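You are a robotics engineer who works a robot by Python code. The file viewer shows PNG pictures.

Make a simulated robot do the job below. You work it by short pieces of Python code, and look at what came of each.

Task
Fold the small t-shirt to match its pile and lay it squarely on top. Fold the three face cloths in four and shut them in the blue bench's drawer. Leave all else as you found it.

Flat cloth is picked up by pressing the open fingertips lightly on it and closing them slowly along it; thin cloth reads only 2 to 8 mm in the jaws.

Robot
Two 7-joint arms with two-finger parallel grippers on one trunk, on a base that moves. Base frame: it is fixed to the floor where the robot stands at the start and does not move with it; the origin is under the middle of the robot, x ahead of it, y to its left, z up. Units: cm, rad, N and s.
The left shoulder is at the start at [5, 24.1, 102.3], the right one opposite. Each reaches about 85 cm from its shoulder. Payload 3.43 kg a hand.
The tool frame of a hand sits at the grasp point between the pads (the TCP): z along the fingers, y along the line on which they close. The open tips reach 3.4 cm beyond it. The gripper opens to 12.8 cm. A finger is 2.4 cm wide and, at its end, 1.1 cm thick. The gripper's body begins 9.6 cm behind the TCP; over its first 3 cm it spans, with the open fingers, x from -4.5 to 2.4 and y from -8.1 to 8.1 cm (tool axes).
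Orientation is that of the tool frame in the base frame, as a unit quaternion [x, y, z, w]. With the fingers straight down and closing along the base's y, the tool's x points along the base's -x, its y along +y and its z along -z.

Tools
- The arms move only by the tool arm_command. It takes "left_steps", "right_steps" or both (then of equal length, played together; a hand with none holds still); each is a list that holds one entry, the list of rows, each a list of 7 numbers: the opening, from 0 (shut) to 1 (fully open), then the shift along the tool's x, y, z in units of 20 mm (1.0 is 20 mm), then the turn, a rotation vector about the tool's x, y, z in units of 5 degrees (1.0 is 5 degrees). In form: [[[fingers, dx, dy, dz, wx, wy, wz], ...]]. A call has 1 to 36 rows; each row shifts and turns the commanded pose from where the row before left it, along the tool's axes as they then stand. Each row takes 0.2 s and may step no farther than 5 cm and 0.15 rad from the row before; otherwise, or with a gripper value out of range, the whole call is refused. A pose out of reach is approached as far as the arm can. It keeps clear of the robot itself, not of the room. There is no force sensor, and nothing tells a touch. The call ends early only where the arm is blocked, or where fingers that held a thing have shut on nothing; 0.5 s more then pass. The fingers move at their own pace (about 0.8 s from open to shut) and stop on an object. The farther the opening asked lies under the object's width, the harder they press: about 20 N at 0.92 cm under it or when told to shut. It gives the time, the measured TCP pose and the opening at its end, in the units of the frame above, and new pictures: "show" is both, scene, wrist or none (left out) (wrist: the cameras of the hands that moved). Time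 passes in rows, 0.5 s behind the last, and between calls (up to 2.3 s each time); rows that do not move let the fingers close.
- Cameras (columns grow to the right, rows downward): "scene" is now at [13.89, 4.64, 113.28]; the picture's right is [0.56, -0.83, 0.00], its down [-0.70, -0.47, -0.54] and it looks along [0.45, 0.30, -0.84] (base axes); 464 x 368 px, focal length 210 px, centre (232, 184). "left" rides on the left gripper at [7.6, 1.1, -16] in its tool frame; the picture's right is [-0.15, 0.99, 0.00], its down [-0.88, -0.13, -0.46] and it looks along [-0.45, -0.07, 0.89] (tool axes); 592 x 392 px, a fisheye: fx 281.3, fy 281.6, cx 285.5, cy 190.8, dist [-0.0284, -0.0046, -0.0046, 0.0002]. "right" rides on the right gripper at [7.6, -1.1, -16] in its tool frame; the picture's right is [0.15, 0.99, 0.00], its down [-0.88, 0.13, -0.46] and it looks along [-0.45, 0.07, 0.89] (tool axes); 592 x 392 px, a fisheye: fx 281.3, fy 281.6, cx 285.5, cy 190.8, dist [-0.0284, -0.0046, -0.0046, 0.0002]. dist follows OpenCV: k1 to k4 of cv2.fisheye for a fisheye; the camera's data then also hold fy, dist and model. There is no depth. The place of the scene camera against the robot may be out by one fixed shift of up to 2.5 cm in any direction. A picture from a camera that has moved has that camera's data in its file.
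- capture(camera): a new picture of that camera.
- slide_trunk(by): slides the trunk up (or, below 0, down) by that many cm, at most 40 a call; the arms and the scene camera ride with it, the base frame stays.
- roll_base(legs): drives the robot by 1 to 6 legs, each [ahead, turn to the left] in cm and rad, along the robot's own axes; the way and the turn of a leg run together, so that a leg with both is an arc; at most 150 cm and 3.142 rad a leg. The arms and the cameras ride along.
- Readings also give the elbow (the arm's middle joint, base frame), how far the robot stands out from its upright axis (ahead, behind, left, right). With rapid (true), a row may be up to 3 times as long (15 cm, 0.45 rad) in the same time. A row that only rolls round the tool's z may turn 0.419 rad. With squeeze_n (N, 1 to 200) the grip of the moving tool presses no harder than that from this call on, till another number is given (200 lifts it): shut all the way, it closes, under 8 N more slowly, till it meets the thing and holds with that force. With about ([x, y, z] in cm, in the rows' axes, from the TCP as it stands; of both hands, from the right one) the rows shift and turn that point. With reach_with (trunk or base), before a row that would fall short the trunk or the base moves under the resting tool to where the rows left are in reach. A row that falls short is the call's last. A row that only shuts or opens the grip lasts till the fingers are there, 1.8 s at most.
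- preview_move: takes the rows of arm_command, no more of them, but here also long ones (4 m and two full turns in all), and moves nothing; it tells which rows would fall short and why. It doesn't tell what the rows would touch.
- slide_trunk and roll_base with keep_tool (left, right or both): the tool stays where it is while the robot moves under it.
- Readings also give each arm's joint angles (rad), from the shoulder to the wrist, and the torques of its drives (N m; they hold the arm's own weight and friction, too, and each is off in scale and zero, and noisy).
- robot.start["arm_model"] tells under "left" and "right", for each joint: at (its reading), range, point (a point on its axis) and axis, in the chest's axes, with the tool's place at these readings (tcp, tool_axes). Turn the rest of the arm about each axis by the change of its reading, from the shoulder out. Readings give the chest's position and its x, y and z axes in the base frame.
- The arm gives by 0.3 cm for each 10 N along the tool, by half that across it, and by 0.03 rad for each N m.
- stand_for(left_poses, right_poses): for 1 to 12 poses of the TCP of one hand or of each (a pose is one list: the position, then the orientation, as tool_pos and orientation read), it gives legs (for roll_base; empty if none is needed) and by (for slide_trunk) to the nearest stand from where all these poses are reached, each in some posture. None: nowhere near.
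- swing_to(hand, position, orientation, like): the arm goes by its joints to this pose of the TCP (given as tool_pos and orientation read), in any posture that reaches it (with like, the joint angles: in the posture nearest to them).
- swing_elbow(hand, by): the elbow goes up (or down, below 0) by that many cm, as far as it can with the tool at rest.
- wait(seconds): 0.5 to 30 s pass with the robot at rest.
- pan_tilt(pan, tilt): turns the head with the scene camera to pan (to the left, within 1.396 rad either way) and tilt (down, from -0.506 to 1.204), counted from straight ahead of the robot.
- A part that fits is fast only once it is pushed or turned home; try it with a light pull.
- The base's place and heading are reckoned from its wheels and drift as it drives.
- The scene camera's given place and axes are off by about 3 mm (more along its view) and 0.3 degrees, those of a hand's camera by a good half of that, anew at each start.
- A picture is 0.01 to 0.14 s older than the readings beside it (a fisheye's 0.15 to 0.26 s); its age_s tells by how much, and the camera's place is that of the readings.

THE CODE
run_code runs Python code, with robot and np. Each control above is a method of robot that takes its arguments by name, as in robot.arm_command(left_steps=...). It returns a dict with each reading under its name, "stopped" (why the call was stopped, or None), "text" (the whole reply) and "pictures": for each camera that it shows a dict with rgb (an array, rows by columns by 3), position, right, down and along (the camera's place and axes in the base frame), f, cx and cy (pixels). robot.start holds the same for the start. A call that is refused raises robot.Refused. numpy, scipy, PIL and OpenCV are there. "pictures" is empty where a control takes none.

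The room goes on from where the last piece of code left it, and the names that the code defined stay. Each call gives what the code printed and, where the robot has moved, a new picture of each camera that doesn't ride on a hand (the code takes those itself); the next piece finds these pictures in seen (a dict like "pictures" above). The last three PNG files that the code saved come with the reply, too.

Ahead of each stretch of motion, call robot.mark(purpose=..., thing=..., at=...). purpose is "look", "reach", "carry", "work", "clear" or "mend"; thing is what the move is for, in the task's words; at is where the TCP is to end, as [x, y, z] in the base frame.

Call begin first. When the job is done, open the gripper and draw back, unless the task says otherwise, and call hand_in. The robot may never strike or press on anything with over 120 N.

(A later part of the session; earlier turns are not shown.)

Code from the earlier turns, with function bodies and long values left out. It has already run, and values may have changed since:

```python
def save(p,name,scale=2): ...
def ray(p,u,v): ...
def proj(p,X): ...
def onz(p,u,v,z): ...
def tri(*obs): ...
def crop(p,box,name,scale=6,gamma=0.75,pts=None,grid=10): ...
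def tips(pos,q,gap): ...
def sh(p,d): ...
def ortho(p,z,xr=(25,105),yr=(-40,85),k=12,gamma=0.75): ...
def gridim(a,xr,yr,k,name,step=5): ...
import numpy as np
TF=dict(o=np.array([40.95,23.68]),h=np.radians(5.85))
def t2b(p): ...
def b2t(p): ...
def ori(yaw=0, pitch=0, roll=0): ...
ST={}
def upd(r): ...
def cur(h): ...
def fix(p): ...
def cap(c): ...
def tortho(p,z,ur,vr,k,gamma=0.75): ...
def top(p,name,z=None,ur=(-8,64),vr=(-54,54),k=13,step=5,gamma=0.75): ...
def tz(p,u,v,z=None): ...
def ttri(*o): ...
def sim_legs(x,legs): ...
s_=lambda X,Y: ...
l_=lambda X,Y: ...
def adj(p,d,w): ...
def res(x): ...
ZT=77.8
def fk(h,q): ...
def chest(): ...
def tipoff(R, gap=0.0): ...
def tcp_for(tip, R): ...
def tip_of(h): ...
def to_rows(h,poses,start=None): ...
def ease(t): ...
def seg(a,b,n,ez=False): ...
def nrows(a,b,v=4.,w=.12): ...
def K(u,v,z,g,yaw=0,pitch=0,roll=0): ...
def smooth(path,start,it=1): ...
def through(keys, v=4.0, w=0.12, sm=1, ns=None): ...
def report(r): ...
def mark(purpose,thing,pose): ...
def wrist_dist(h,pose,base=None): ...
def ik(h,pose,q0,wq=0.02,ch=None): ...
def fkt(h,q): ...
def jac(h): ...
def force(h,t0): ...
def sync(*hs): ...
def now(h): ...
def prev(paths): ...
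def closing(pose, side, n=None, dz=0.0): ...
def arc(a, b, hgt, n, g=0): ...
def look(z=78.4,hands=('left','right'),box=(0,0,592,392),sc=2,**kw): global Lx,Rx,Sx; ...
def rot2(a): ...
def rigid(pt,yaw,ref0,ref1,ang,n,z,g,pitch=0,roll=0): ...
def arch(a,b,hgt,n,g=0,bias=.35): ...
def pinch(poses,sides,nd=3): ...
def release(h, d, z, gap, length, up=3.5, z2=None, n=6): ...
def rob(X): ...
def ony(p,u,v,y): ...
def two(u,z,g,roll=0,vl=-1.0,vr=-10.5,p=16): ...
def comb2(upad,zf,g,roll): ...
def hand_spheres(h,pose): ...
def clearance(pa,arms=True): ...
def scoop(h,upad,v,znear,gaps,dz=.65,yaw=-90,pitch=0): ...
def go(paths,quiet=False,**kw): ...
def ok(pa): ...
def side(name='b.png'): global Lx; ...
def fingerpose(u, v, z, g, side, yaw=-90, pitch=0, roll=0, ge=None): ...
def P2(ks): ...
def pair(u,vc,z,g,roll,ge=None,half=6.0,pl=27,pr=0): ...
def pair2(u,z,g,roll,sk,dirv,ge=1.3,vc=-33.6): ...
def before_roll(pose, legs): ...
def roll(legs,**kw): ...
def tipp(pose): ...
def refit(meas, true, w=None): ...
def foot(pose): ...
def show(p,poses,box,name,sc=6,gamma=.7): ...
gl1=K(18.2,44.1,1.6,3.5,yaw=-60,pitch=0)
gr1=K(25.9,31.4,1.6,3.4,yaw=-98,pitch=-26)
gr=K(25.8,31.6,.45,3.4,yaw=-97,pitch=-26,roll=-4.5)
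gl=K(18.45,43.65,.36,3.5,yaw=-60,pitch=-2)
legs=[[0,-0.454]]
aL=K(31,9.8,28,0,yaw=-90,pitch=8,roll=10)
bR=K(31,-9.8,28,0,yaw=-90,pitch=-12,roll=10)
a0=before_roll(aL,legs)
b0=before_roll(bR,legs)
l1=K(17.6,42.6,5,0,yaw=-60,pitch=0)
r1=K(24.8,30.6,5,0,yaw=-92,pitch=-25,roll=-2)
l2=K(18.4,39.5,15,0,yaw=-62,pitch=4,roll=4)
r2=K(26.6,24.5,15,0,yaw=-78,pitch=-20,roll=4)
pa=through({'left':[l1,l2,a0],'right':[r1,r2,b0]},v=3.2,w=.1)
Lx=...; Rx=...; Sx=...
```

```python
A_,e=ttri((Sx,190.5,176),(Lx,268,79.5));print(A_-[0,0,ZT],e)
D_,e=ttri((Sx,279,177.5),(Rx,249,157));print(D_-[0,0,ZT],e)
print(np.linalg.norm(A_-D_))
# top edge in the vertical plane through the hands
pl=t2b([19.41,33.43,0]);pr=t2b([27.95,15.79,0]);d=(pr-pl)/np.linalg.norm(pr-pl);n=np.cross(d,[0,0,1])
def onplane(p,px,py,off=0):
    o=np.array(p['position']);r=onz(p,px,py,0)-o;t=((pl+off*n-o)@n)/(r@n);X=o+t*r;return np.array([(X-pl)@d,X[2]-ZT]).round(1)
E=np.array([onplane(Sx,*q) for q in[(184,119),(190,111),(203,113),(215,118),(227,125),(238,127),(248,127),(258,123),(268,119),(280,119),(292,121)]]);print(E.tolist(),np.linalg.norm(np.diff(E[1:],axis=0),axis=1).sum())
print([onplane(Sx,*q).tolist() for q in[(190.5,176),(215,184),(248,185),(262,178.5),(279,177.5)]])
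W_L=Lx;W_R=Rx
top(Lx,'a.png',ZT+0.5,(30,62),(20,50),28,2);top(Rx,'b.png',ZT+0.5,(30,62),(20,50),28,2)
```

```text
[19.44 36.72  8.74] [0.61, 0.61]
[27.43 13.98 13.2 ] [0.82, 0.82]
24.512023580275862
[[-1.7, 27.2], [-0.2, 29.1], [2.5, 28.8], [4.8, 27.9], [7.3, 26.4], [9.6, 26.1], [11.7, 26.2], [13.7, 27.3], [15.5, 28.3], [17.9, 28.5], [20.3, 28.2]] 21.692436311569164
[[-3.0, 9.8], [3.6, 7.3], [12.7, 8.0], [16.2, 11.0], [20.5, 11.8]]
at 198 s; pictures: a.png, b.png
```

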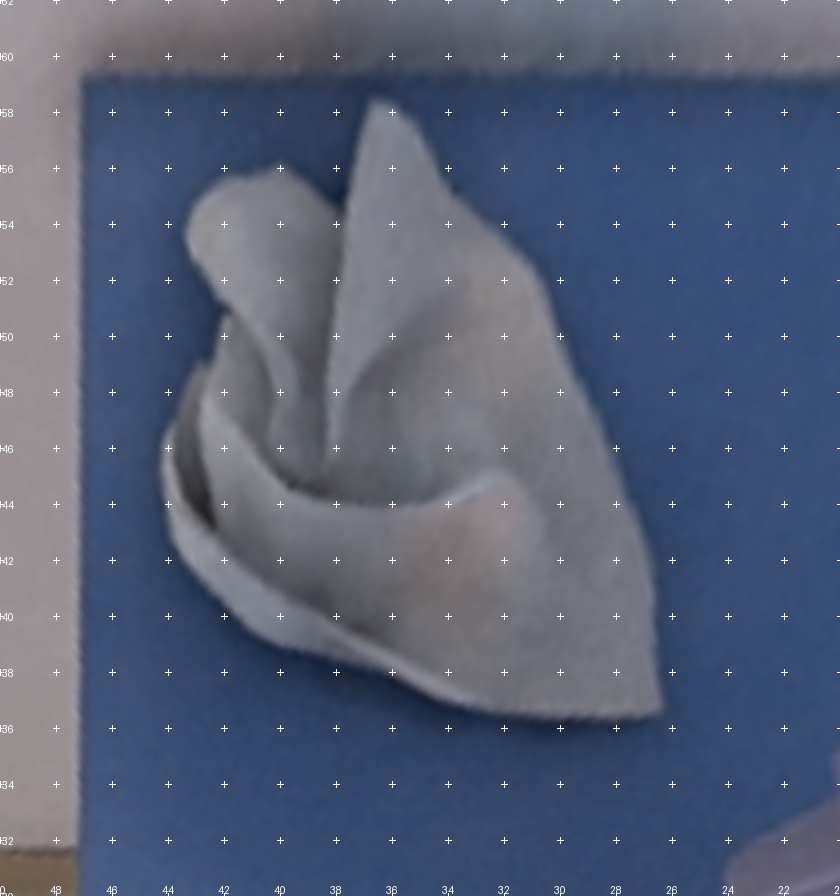

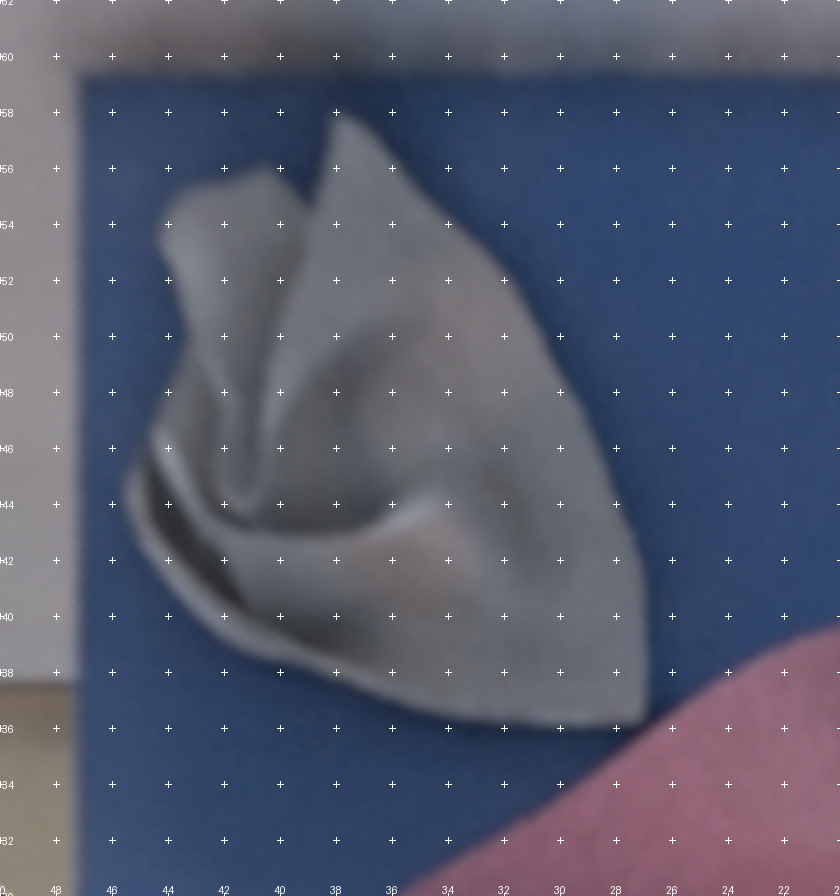

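```python
def avg(c,n=6):
    ps=[cap(c) for _ in range(n)];q=dict(ps[-1]);q['rgb']=np.mean([np.asarray(p['rgb'],float) for p in ps],0).round().astype(np.uint8);return q
Sx=avg('scene',8);Rx=avg('right',3)
def ccrop(p,box,name,sc,lo=None,hi=None):
    im=np.asarray(p['rgb'],float)[box[1]:box[3],box[0]:box[2]]
    lo=np.percentile(im,1) if lo is None else lo;hi=np.percentile(im,99.5) if hi is None else hi
    q=dict(p);q['rgb']=np.clip((np.asarray(p['rgb'],float)-lo)/(hi-lo)*255,0,255).astype(np.uint8);crop(q,box,name,sc,0.9)
ccrop(Sx,(170,95,310,200),'a.png',9);ccrop(Rx,(210,0,370,200),'b.png',5)
```

```text
at 199 s; pictures: a.png, b.png
```

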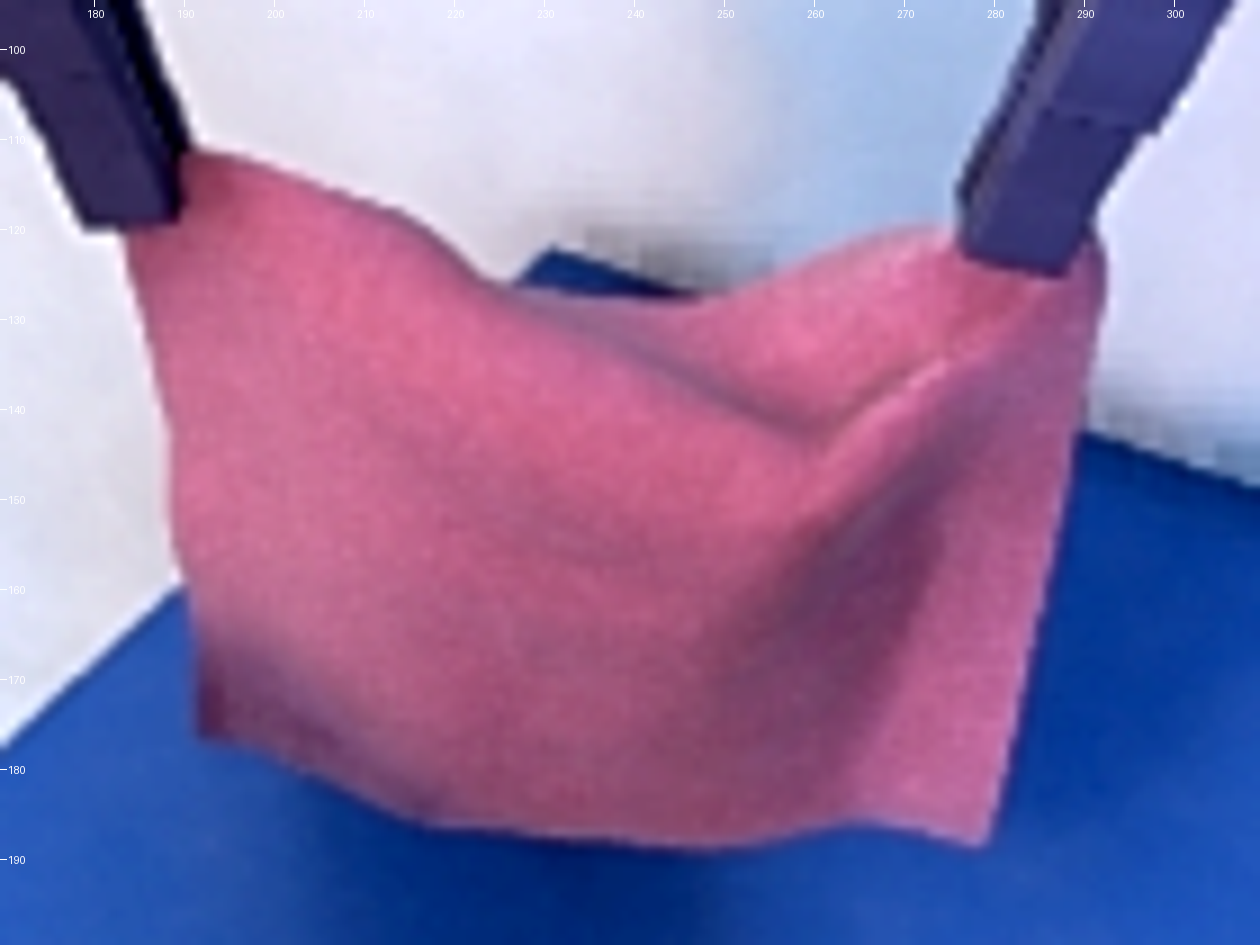

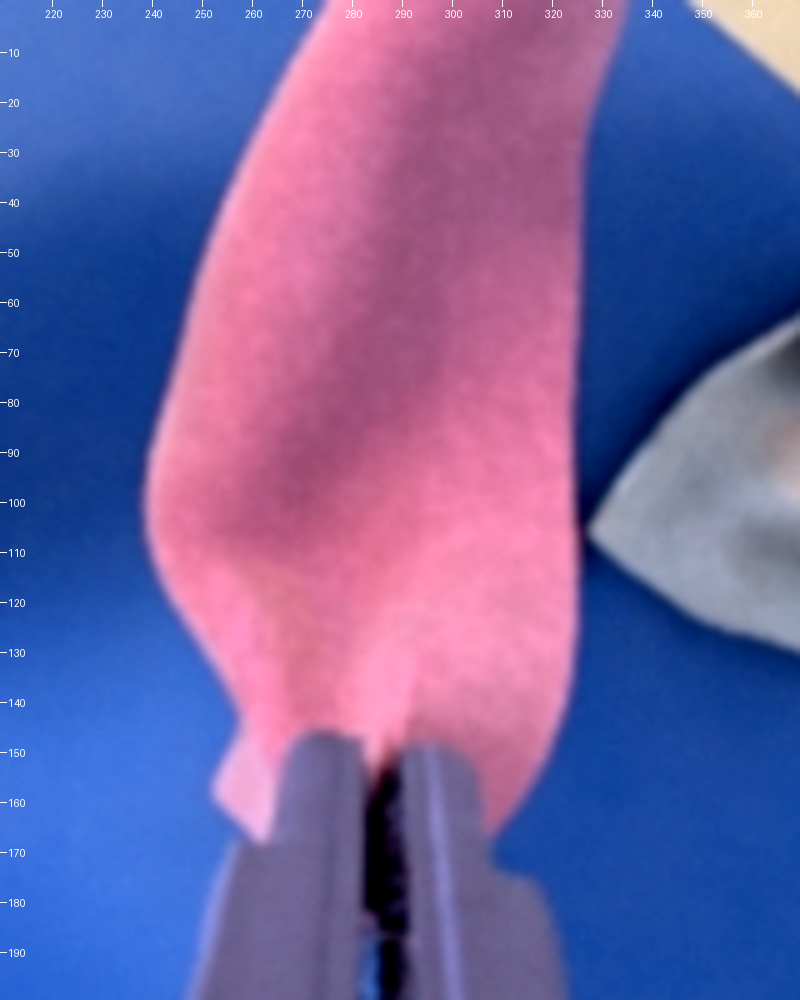

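```python
mark("carry","pink face cloth",aL)
roll(legs)
Sx=avg('scene',4);Lx=cap('left');Rx=cap('right')
top(Sx,'a.png',ZT+0.2,(-10,65),(-52,52),10,10);top(Lx,'b.png',ZT+0.2,(-10,65),(-52,52),10,10);top(Rx,'c.png',ZT+0.2,(-10,65),(-52,52),10,10)
```

```text
t=201.2 stopped=None
 left tip [31.37  8.91 28.04] gap 0.42 q [1.58, 0.47, -1.09, 1.37, 1.43, -1.82, -0.72] elbow [8.0, 32.0, 119.0] tq [15.5, -1.2, 6.3, 0.4, -0.1, 0.2, -0.0]
 right tip [ 30.85 -10.65  28.07] gap 0.38 q [1.87, 0.39, -1.56, 1.31, -1.35, 1.49, -0.65] elbow [7.0, -38.0, 126.0] tq [14.4, 0.9, 7.1, -1.8, 0.0, -0.5, -0.1] 
 chest [-25.6  -3.6 117.4]
[15.05, 18.26, 0.122]
at 204 s; pictures: scene, a.png, b.png, c.png
```

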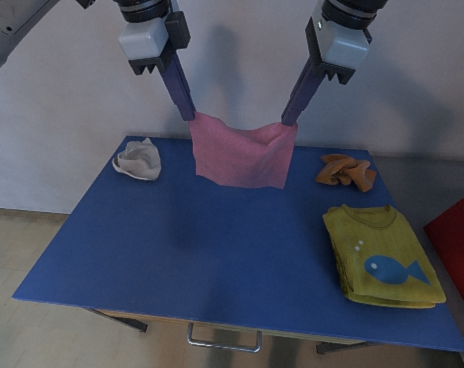

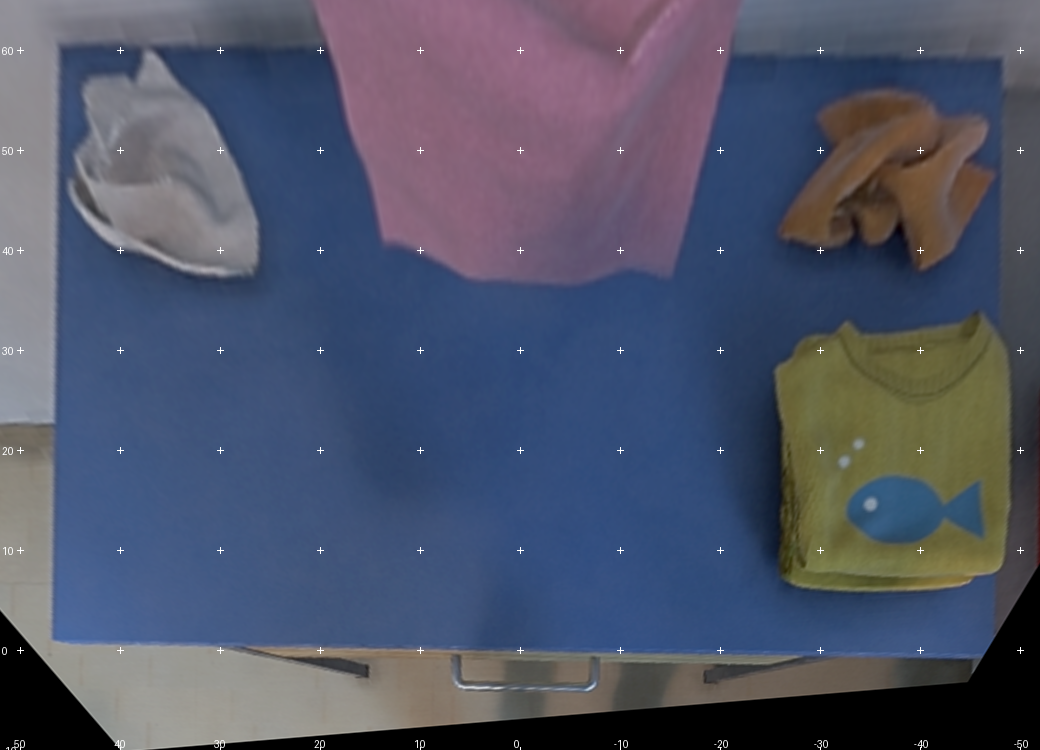

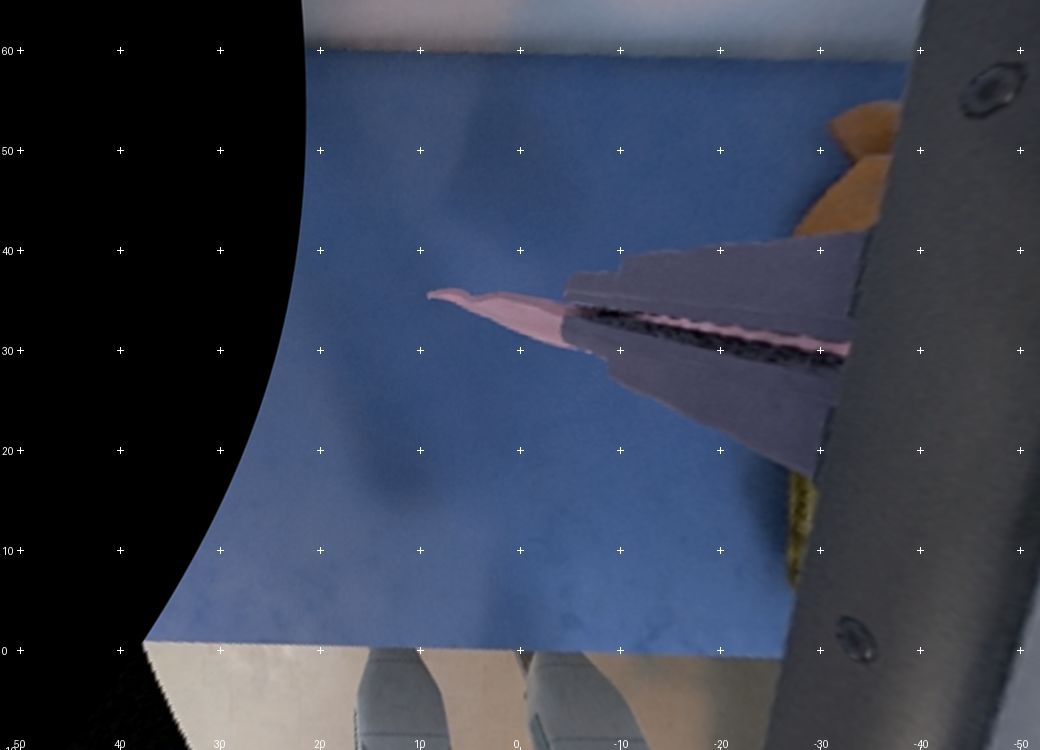

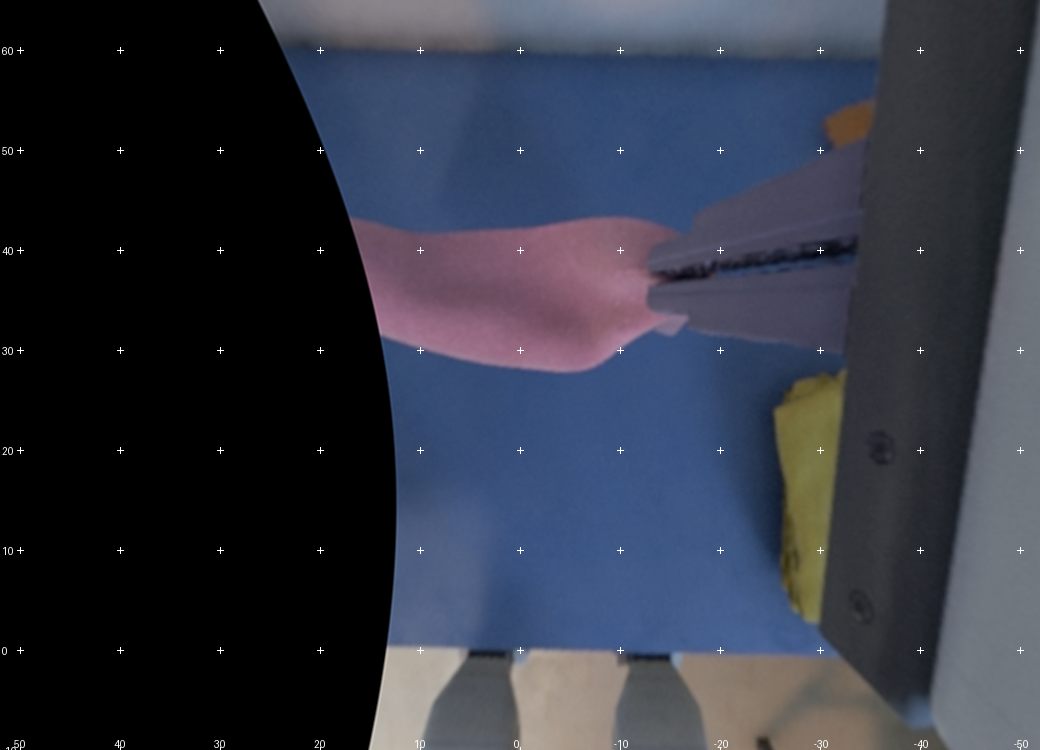

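```python
refit([(1.0,46.9),(-0.95,-47.9),(60.6,45.9),(58.9,-48.8)],[(0,47.4),(0,-47.4),(59.7,47.4),(59.7,-47.4)])
print(b2t(ST['chest position']),ST['robot x, y, heading'][2]-TF['h'],tip_of('left'),tip_of('right'))
def two(u,z,half,roll=0,vc=0,g=0,pl=6,pr=-8,du=0): return K(u+du,vc+half,z,g,yaw=-90,pitch=pl,roll=roll),K(u-du,vc-half,z,g,yaw=-90,pitch=pr,roll=roll)
ks=[two(32.5,24,10.8,14),two(30.5,20,11.1,18),two(23,14.5,11.1,22),two(13,9,11.1,22),two(4.5,6,11.1,18)]
pa=through({'left':[k[0] for k in ks],'right':[k[1] for k in ks]},v=2.6,w=.1)
print(len(pa['left']),clearance(pa).min())
if ok(pa):
    mark("work","pink face cloth",pa['left'][-1])
    go(pa)
    Sx=avg('scene',3);Lx=cap('left');Rx=cap('right')
    top(Sx,'a.png',ZT+0.5,(-4,34),(-22,22),22,2);crop(Lx,(0,0,592,392),'b.png',2,0.7);crop(Rx,(0,0,592,392),'c.png',2,0.7)
```

```text
{'o': array([40.19032125, 24.82888532]), 'h': np.float64(0.11827006186894627)} [[0.09, -0.06], [-0.12, -0.08], [-0.0, 0.03], [0.03, 0.11]]
[-25.61895744  -3.64142655 117.43      ] 0.0037299381310537255 [31.16  9.91 28.04] [30.99 -9.66 28.07]
17 10.6
left hand would fall short: row 15, 16, 17 (row 15: joint 4 at its end (1 is at the shoulder); short by 0.6 cm and 0.0 rad; the last pose is in reach with the trunk moved by -25.0 cm; with reach_with the robot looks for a place from which the rows are in reach)
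at 204 s; pictures: scene
```

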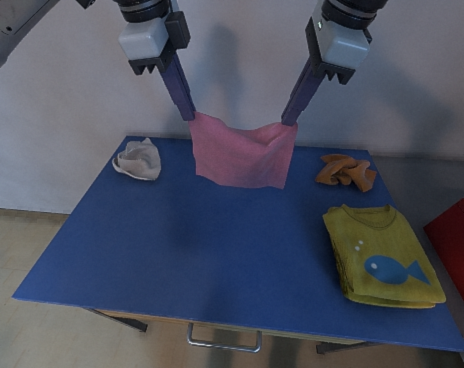

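```python
ks=[two(36,24,10.8,15),two(35,20,11.1,18),two(27.5,14.5,11.1,20),two(17.5,9,11.1,15),two(9,6,11.1,6)]
pa=through({'left':[k[0] for k in ks],'right':[k[1] for k in ks]},v=2.6,w=.1)
print(len(pa['left']),clearance(pa).min())
if ok(pa):
    mark("work","pink face cloth",pa['left'][-1])
    go(pa)
    Sx=avg('scene',3);Lx=cap('left');Rx=cap('right')
    top(Sx,'a.png',ZT+0.5,(0,38),(-22,22),22,2);crop(Lx,(0,0,592,392),'b.png',2,0.7);crop(Rx,(0,0,592,392),'c.png',2,0.7)
```

```text
18 10.7
every row is in reach
t=207.8 stopped=None
 left tip [ 9.   11.07  6.01] gap 0.40 q [1.05, 0.86, -1.28, 2.31, 1.17, -1.58, -0.21] elbow [-1.0, 43.0, 107.0] tq [9.7, 0.4, 5.9, 1.1, 0.1, 0.1, 0.0]
 right tip [  9.   -11.02   5.95] gap 0.34 q [1.6, 0.61, -1.86, 2.22, -1.84, 1.22, 0.08] elbow [6.0, -44.0, 118.0] tq [9.7, -0.2, 6.3, 0.2, 0.0, -0.1, 0.0] 
 chest [-25.6  -3.6 117.4]
 err left [-0.   -0.03  0.01] 0.002
 err right [-0.    0.08 -0.05] 0.004
at 208 s; pictures: scene, a.png, b.png, c.png
```

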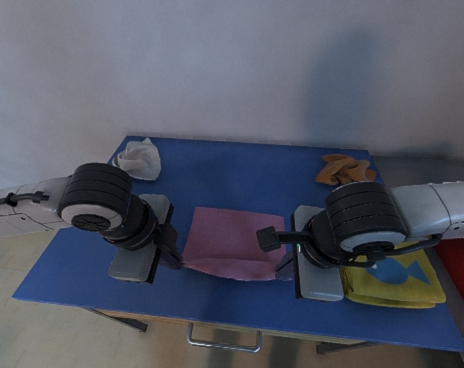

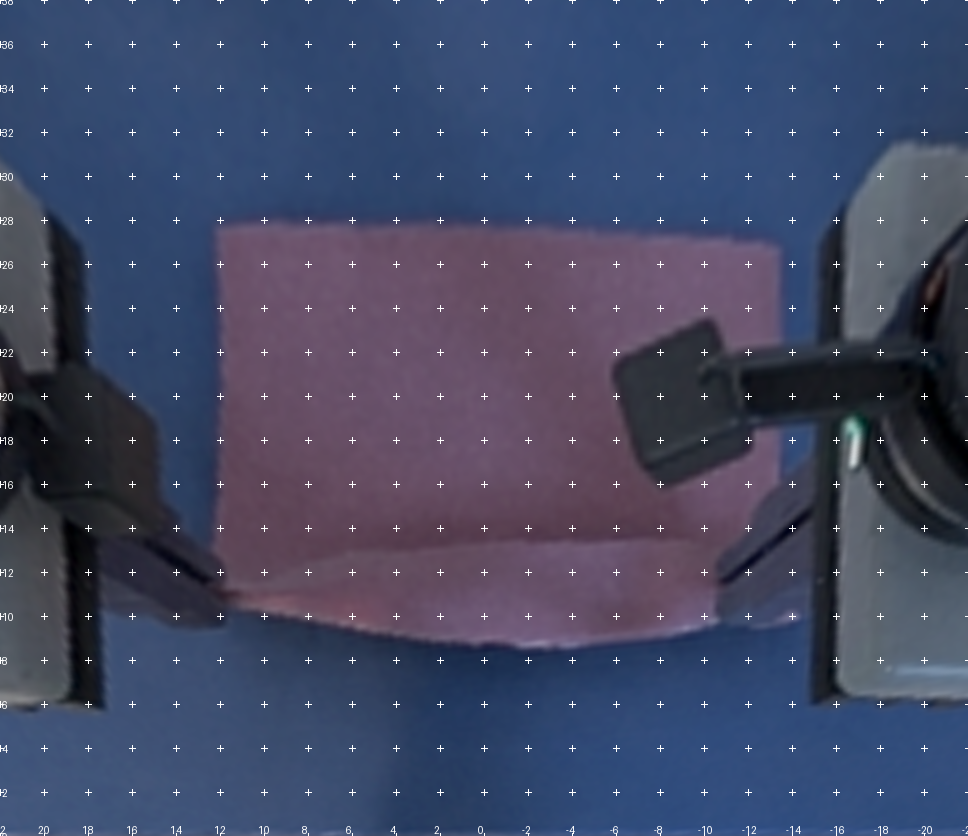

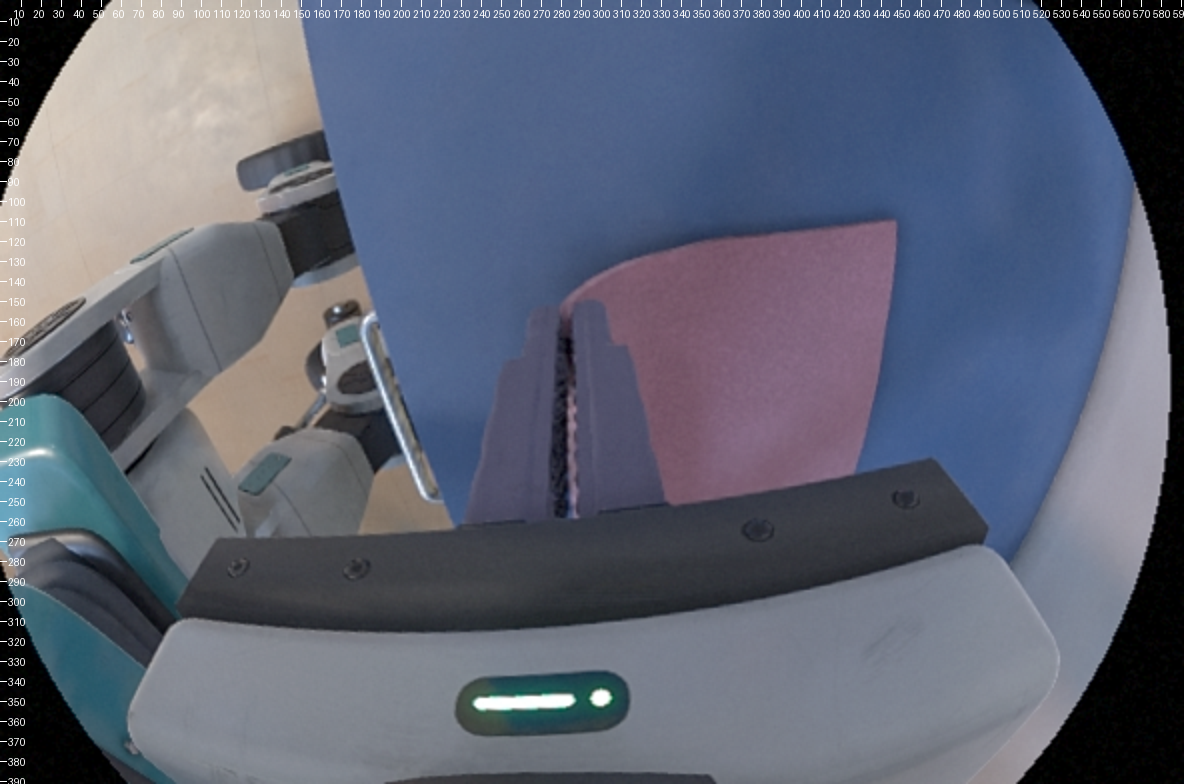

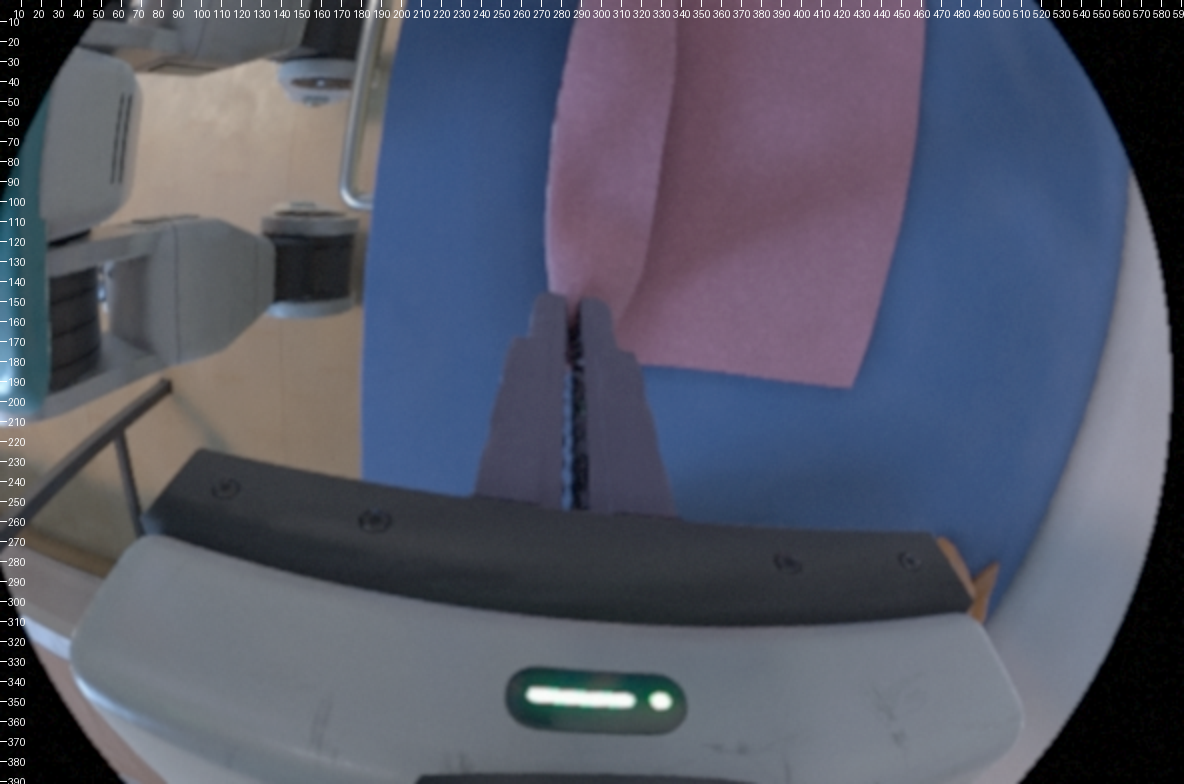

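```python
print(tz(Lx,447,110,ZT+.5),tz(Rx,425.5,193,ZT+.5))
def lr(ul,vl,zl,ur,vr,zr,roll=0,g=0,pl=4,pr=-14,yl=-90,yr=-90): return K(ul,vl,zl,g,yaw=yl,pitch=pl,roll=roll),K(ur,vr,zr,g,yaw=yr,pitch=pr,roll=roll)
def go2(ks,purpose,thing,v=2.4,w=.1,sm=1,ns=None,quiet=False):
    pa=through({'left':[k[0] for k in ks],'right':[k[1] for k in ks]},v=v,w=w,sm=sm,ns=ns)
    c=clearance(pa).min();print(len(pa['left']),'rows, clearance',c)
    if c>2 and ok(pa):
        mark(purpose,thing,pa['left'][-1]);go(pa,quiet);return True
    return False
ks=[lr(11.5,11.3,8,11,-11.3,7.4,2,pr=-10),lr(15.5,11.45,9,14.5,-11.45,8.2,-3,pr=-12),lr(19.8,11.5,7.4,18.5,-11.55,6.8,-6),lr(22.6,11.5,4.2,21,-11.55,4,-6)]
if go2(ks,"work","pink face cloth"):
    Sx=avg('scene',3);Lx=cap('left');Rx=cap('right')
    top(Sx,'a.png',ZT+0.5,(4,34),(-20,20),24,2);crop(Lx,(150,60,450,260),'b.png',4,0.7);crop(Rx,(150,0,450,240),'c.png',4,0.7)
```

```text
[27.49 11.47 78.3 ] [ 26.75 -13.68  78.3 ]
8 rows, clearance 11.6
every row is in reach
t=210.0 stopped=None
 left tip [22.61 11.44  4.25] gap 0.40 q [1.19, 0.56, -1.28, 1.5, 1.37, -1.63, -0.68] elbow [5.0, 35.0, 108.0] tq [13.5, 0.6, 6.5, 1.4, -0.1, -0.1, 0.1]
 right tip [ 21.03 -11.56   4.  ] gap 0.34 q [1.48, 0.54, -1.74, 1.56, -1.42, 1.21, -0.59] elbow [7.0, -42.0, 115.0] tq [13.9, 0.9, 6.8, 0.2, 0.1, -0.1, 0.0] 
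 chest [-25.6  -3.6 117.4]
 err left [ 0.01 -0.05  0.05] 0.005
 err right [ 0.01 -0.    0.  ] 0.006
at 210 s; pictures: scene, a.png, b.png, c.png
```

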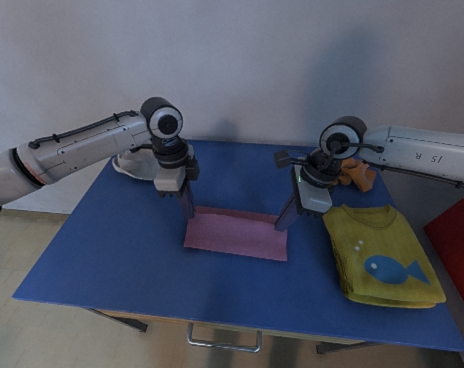

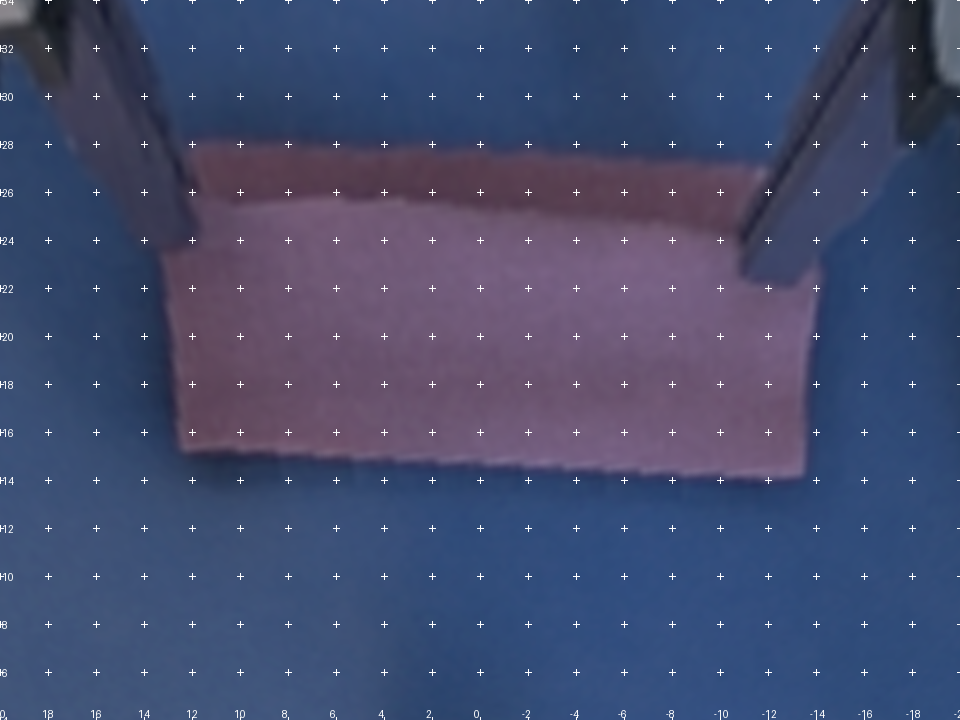

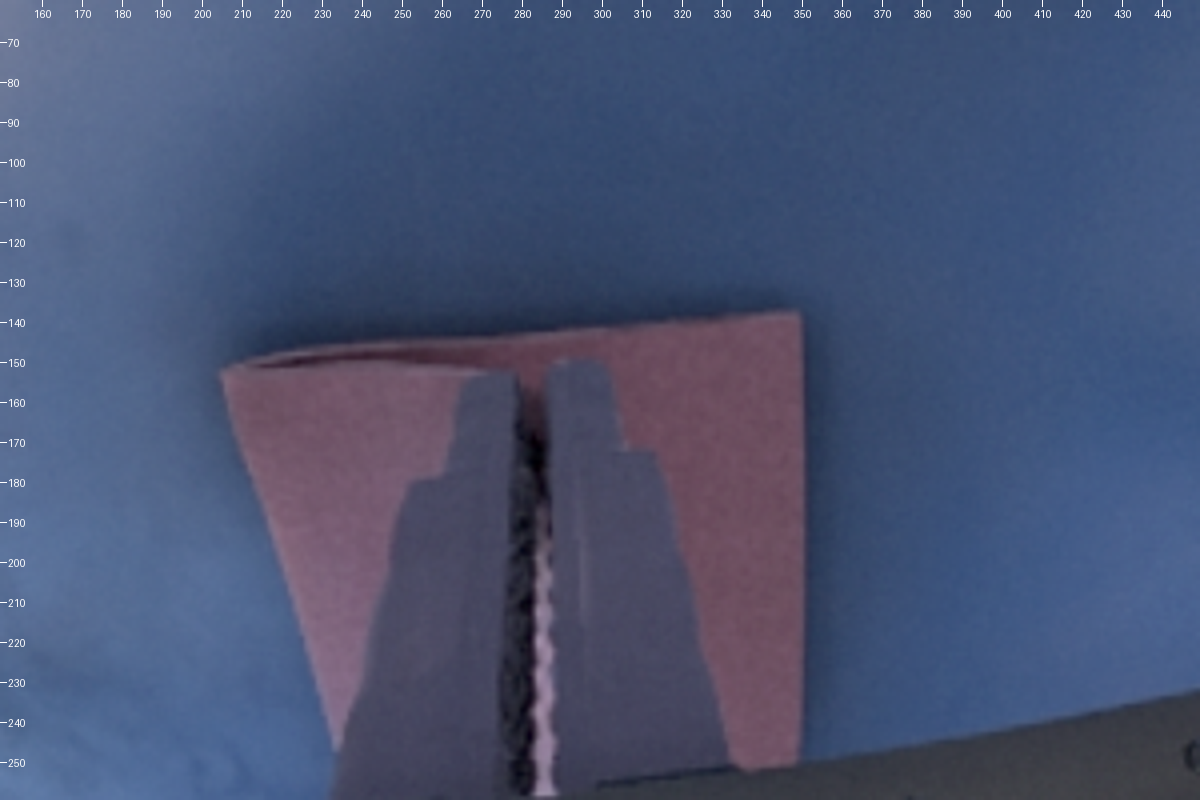

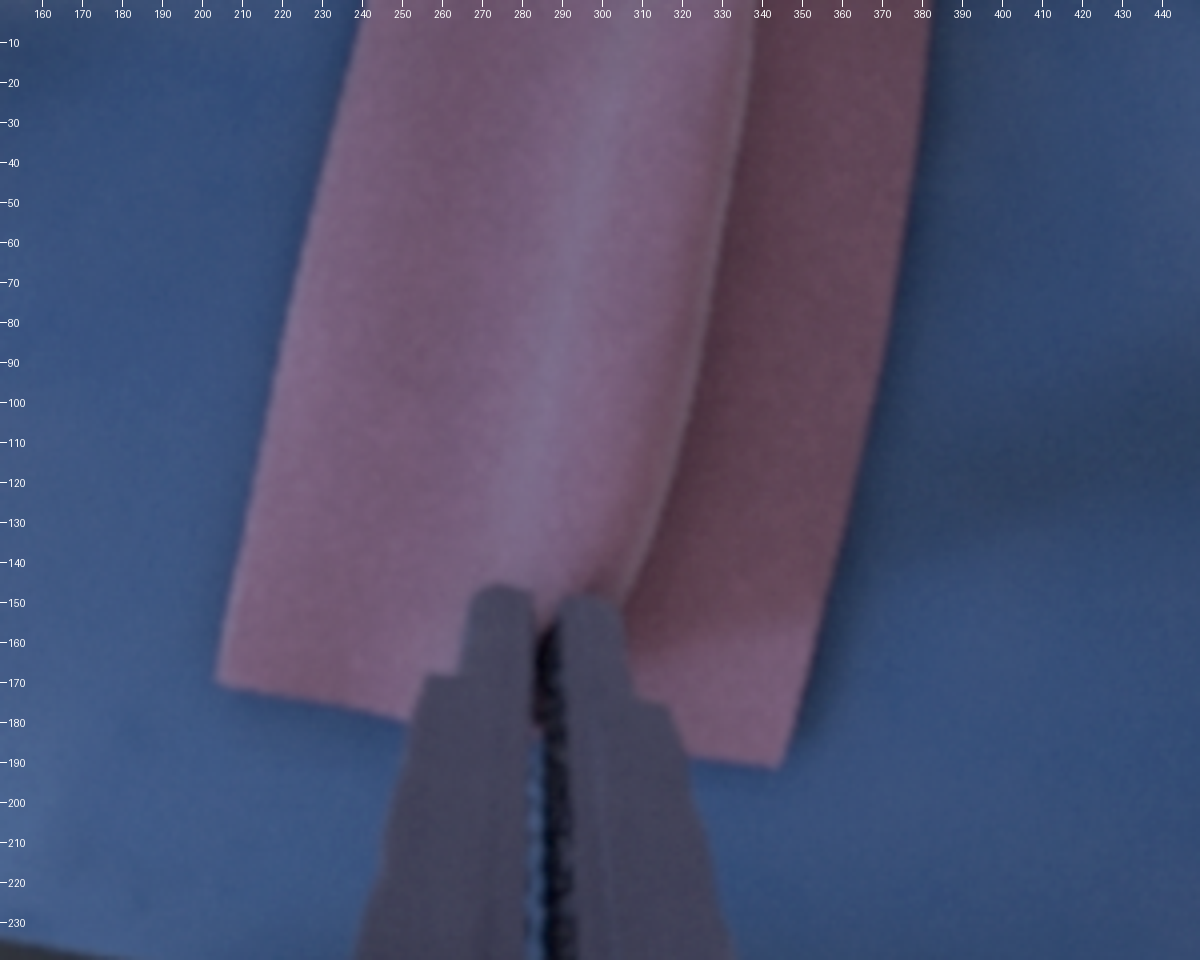

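```python
print('L fold',tz(Lx,205,152,ZT+1.0),'free',tz(Lx,349.5,137,ZT+.55))
print('R fold',tz(Rx,204,170,ZT+1.0),'free',tz(Rx,344,191,ZT+.55))
# held edge: scene silhouette vs right camera
for z in(1.5,2,2.5,3,3.5):
    print(z,[ (tz(Rx,x,y,ZT+z)[:2]).tolist() for x,y in((337,5),(328,70),(315,120))],[(tz(Sx,*proj(Sx,t2b([[u,v,ZT+.5]]))[0],ZT+z)[:2]).tolist() for u,v in((25.7,6),(25.4,0),(24.8,-6))])
```

```text
L fold [14.92 11.92 78.8 ] free [27.75 11.67 78.35]
R fold [ 13.71 -13.58  78.8 ] free [ 26.42 -13.65  78.35]
1.5 [[23.38, 2.88], [23.33, -3.52], [22.85, -7.93]] [[25.06, 5.84], [24.77, -0.04], [24.18, -5.92]]
2 [[23.35, 2.63], [23.3, -3.63], [22.83, -7.95]] [[24.74, 5.76], [24.45, -0.06], [23.87, -5.89]]
2.5 [[23.33, 2.38], [23.27, -3.75], [22.81, -7.97]] [[24.42, 5.68], [24.13, -0.09], [23.55, -5.85]]
3 [[23.3, 2.13], [23.24, -3.86], [22.79, -7.99]] [[24.1, 5.6], [23.81, -0.11], [23.24, -5.81]]
3.5 [[23.27, 1.88], [23.21, -3.97], [22.78, -8.01]] [[23.78, 5.51], [23.49, -0.13], [22.93, -5.78]]
at 210 s; pictures: none, as the robot has not moved
```

```python
ks=[lr(24.0,11.45,3.1,22.3,-11.7,3.0,-4),lr(24.6,11.4,1.6,22.9,-11.75,1.6,-1,pl=1,pr=-16),lr(24.65,11.4,.9,22.95,-11.75,.9,0,pl=0,pr=-16)]
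if go2(ks,"work","pink face cloth",v=1.5,sm=0):
    Sx=avg('scene',3);Lx=cap('left');Rx=cap('right')
    top(Sx,'a.png',ZT+0.8,(4,34),(-20,20),24,2);crop(Lx,(150,60,450,260),'b.png',4,0.7);crop(Rx,(150,0,450,240),'c.png',4,0.7)
```

```text
5 rows, clearance 13.3
every row is in reach
t=211.4 stopped=None
 left tip [24.74 11.26  1.19] gap 0.43 q [1.17, 0.52, -1.34, 1.49, 1.23, -1.56, -0.64] elbow [5.0, 34.0, 107.0] tq [11.2, 0.9, 4.5, 1.0, -0.0, -0.2, 0.0]
 right tip [ 23.04 -11.64   1.19] gap 0.34 q [1.45, 0.56, -1.78, 1.56, -1.51, 1.06, -0.61] elbow [6.0, -43.0, 114.0] tq [10.3, 1.4, 5.3, -0.8, -0.1, 0.1, -0.0] 
 chest [-25.7  -3.6 117.3]
 err left [ 0.09 -0.12  0.29] 0.006
 err right [0.07 0.11 0.29] 0.004
at 211 s; pictures: scene, a.png, b.png, c.png
```

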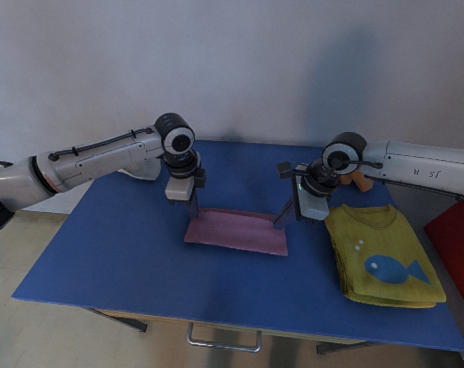

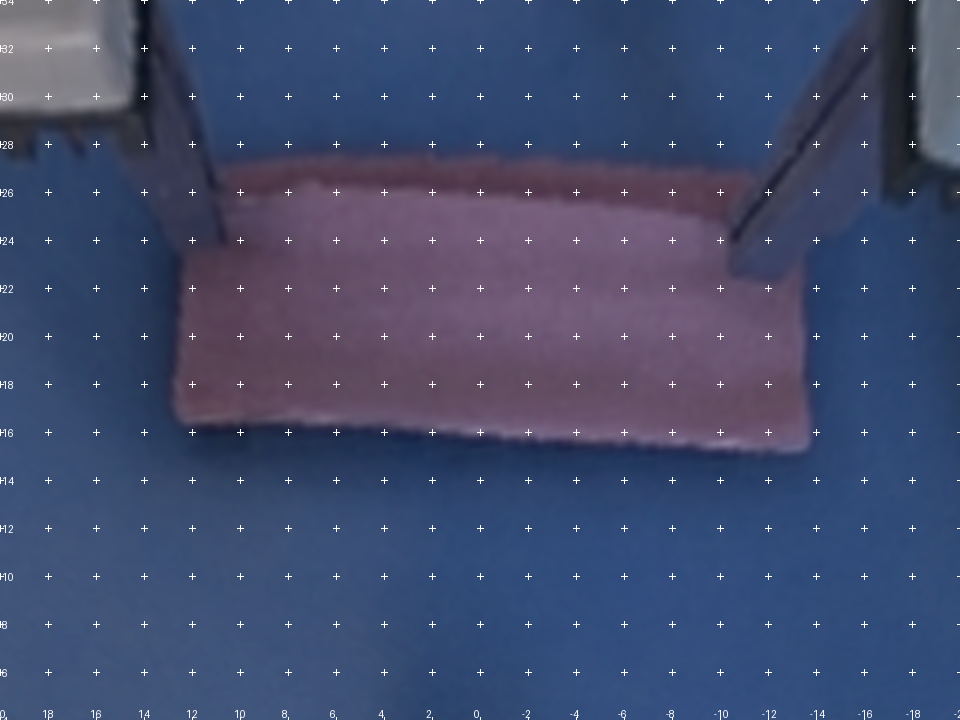

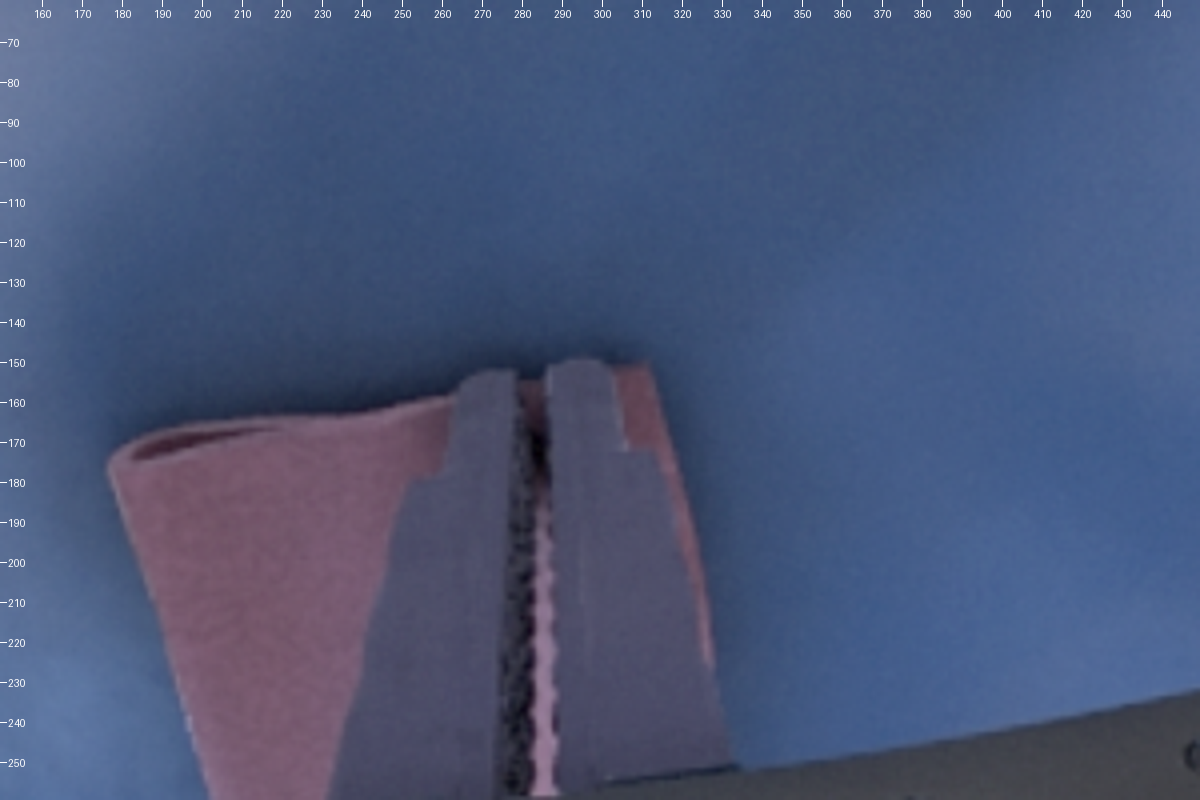

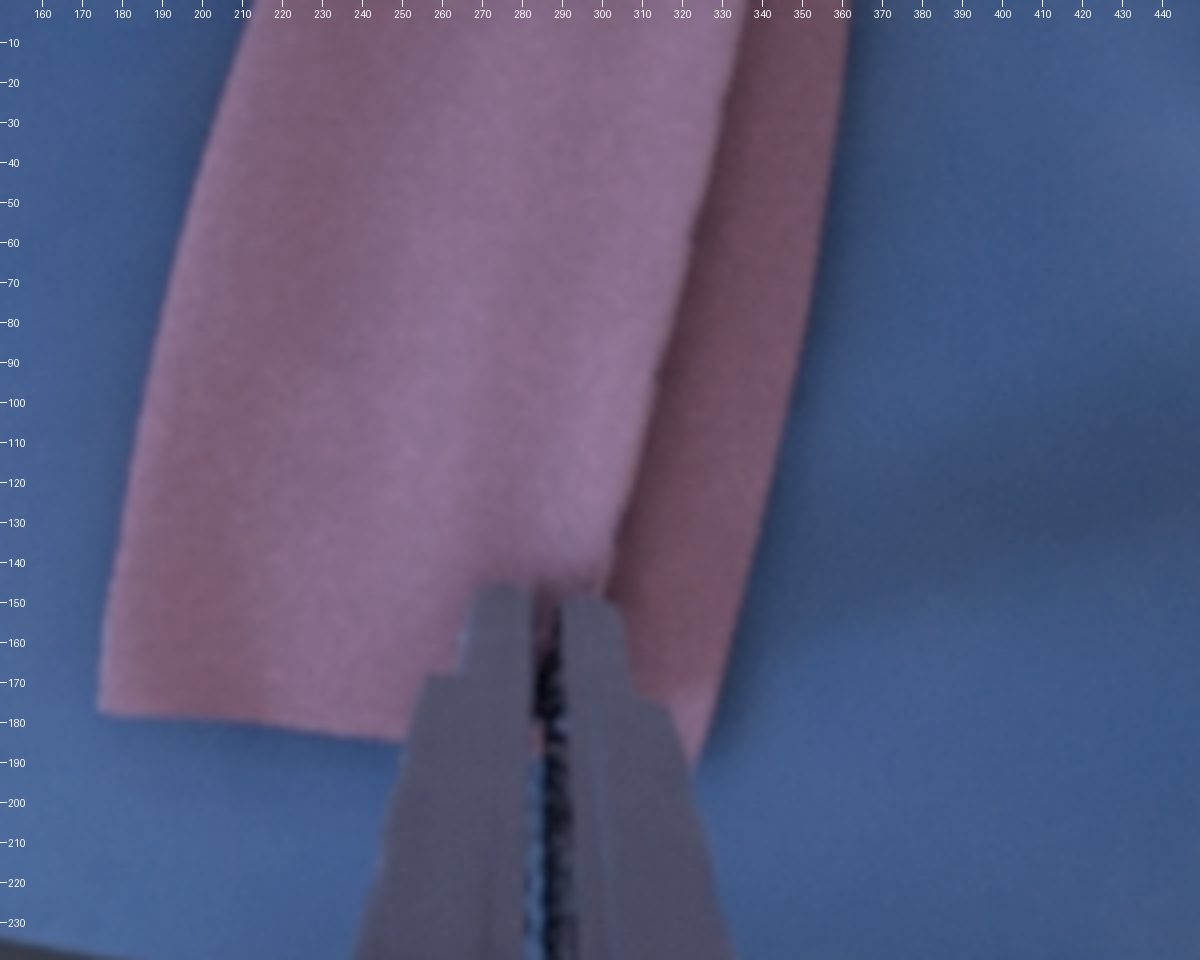

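```python
Sx=avg('scene',8);Rx=avg('right',4)
ccrop(Sx,(175,185,305,265),'a.png',10);ccrop(Rx,(270,0,380,160),'b.png',7)
```

```text
at 211 s; pictures: a.png, b.png
```

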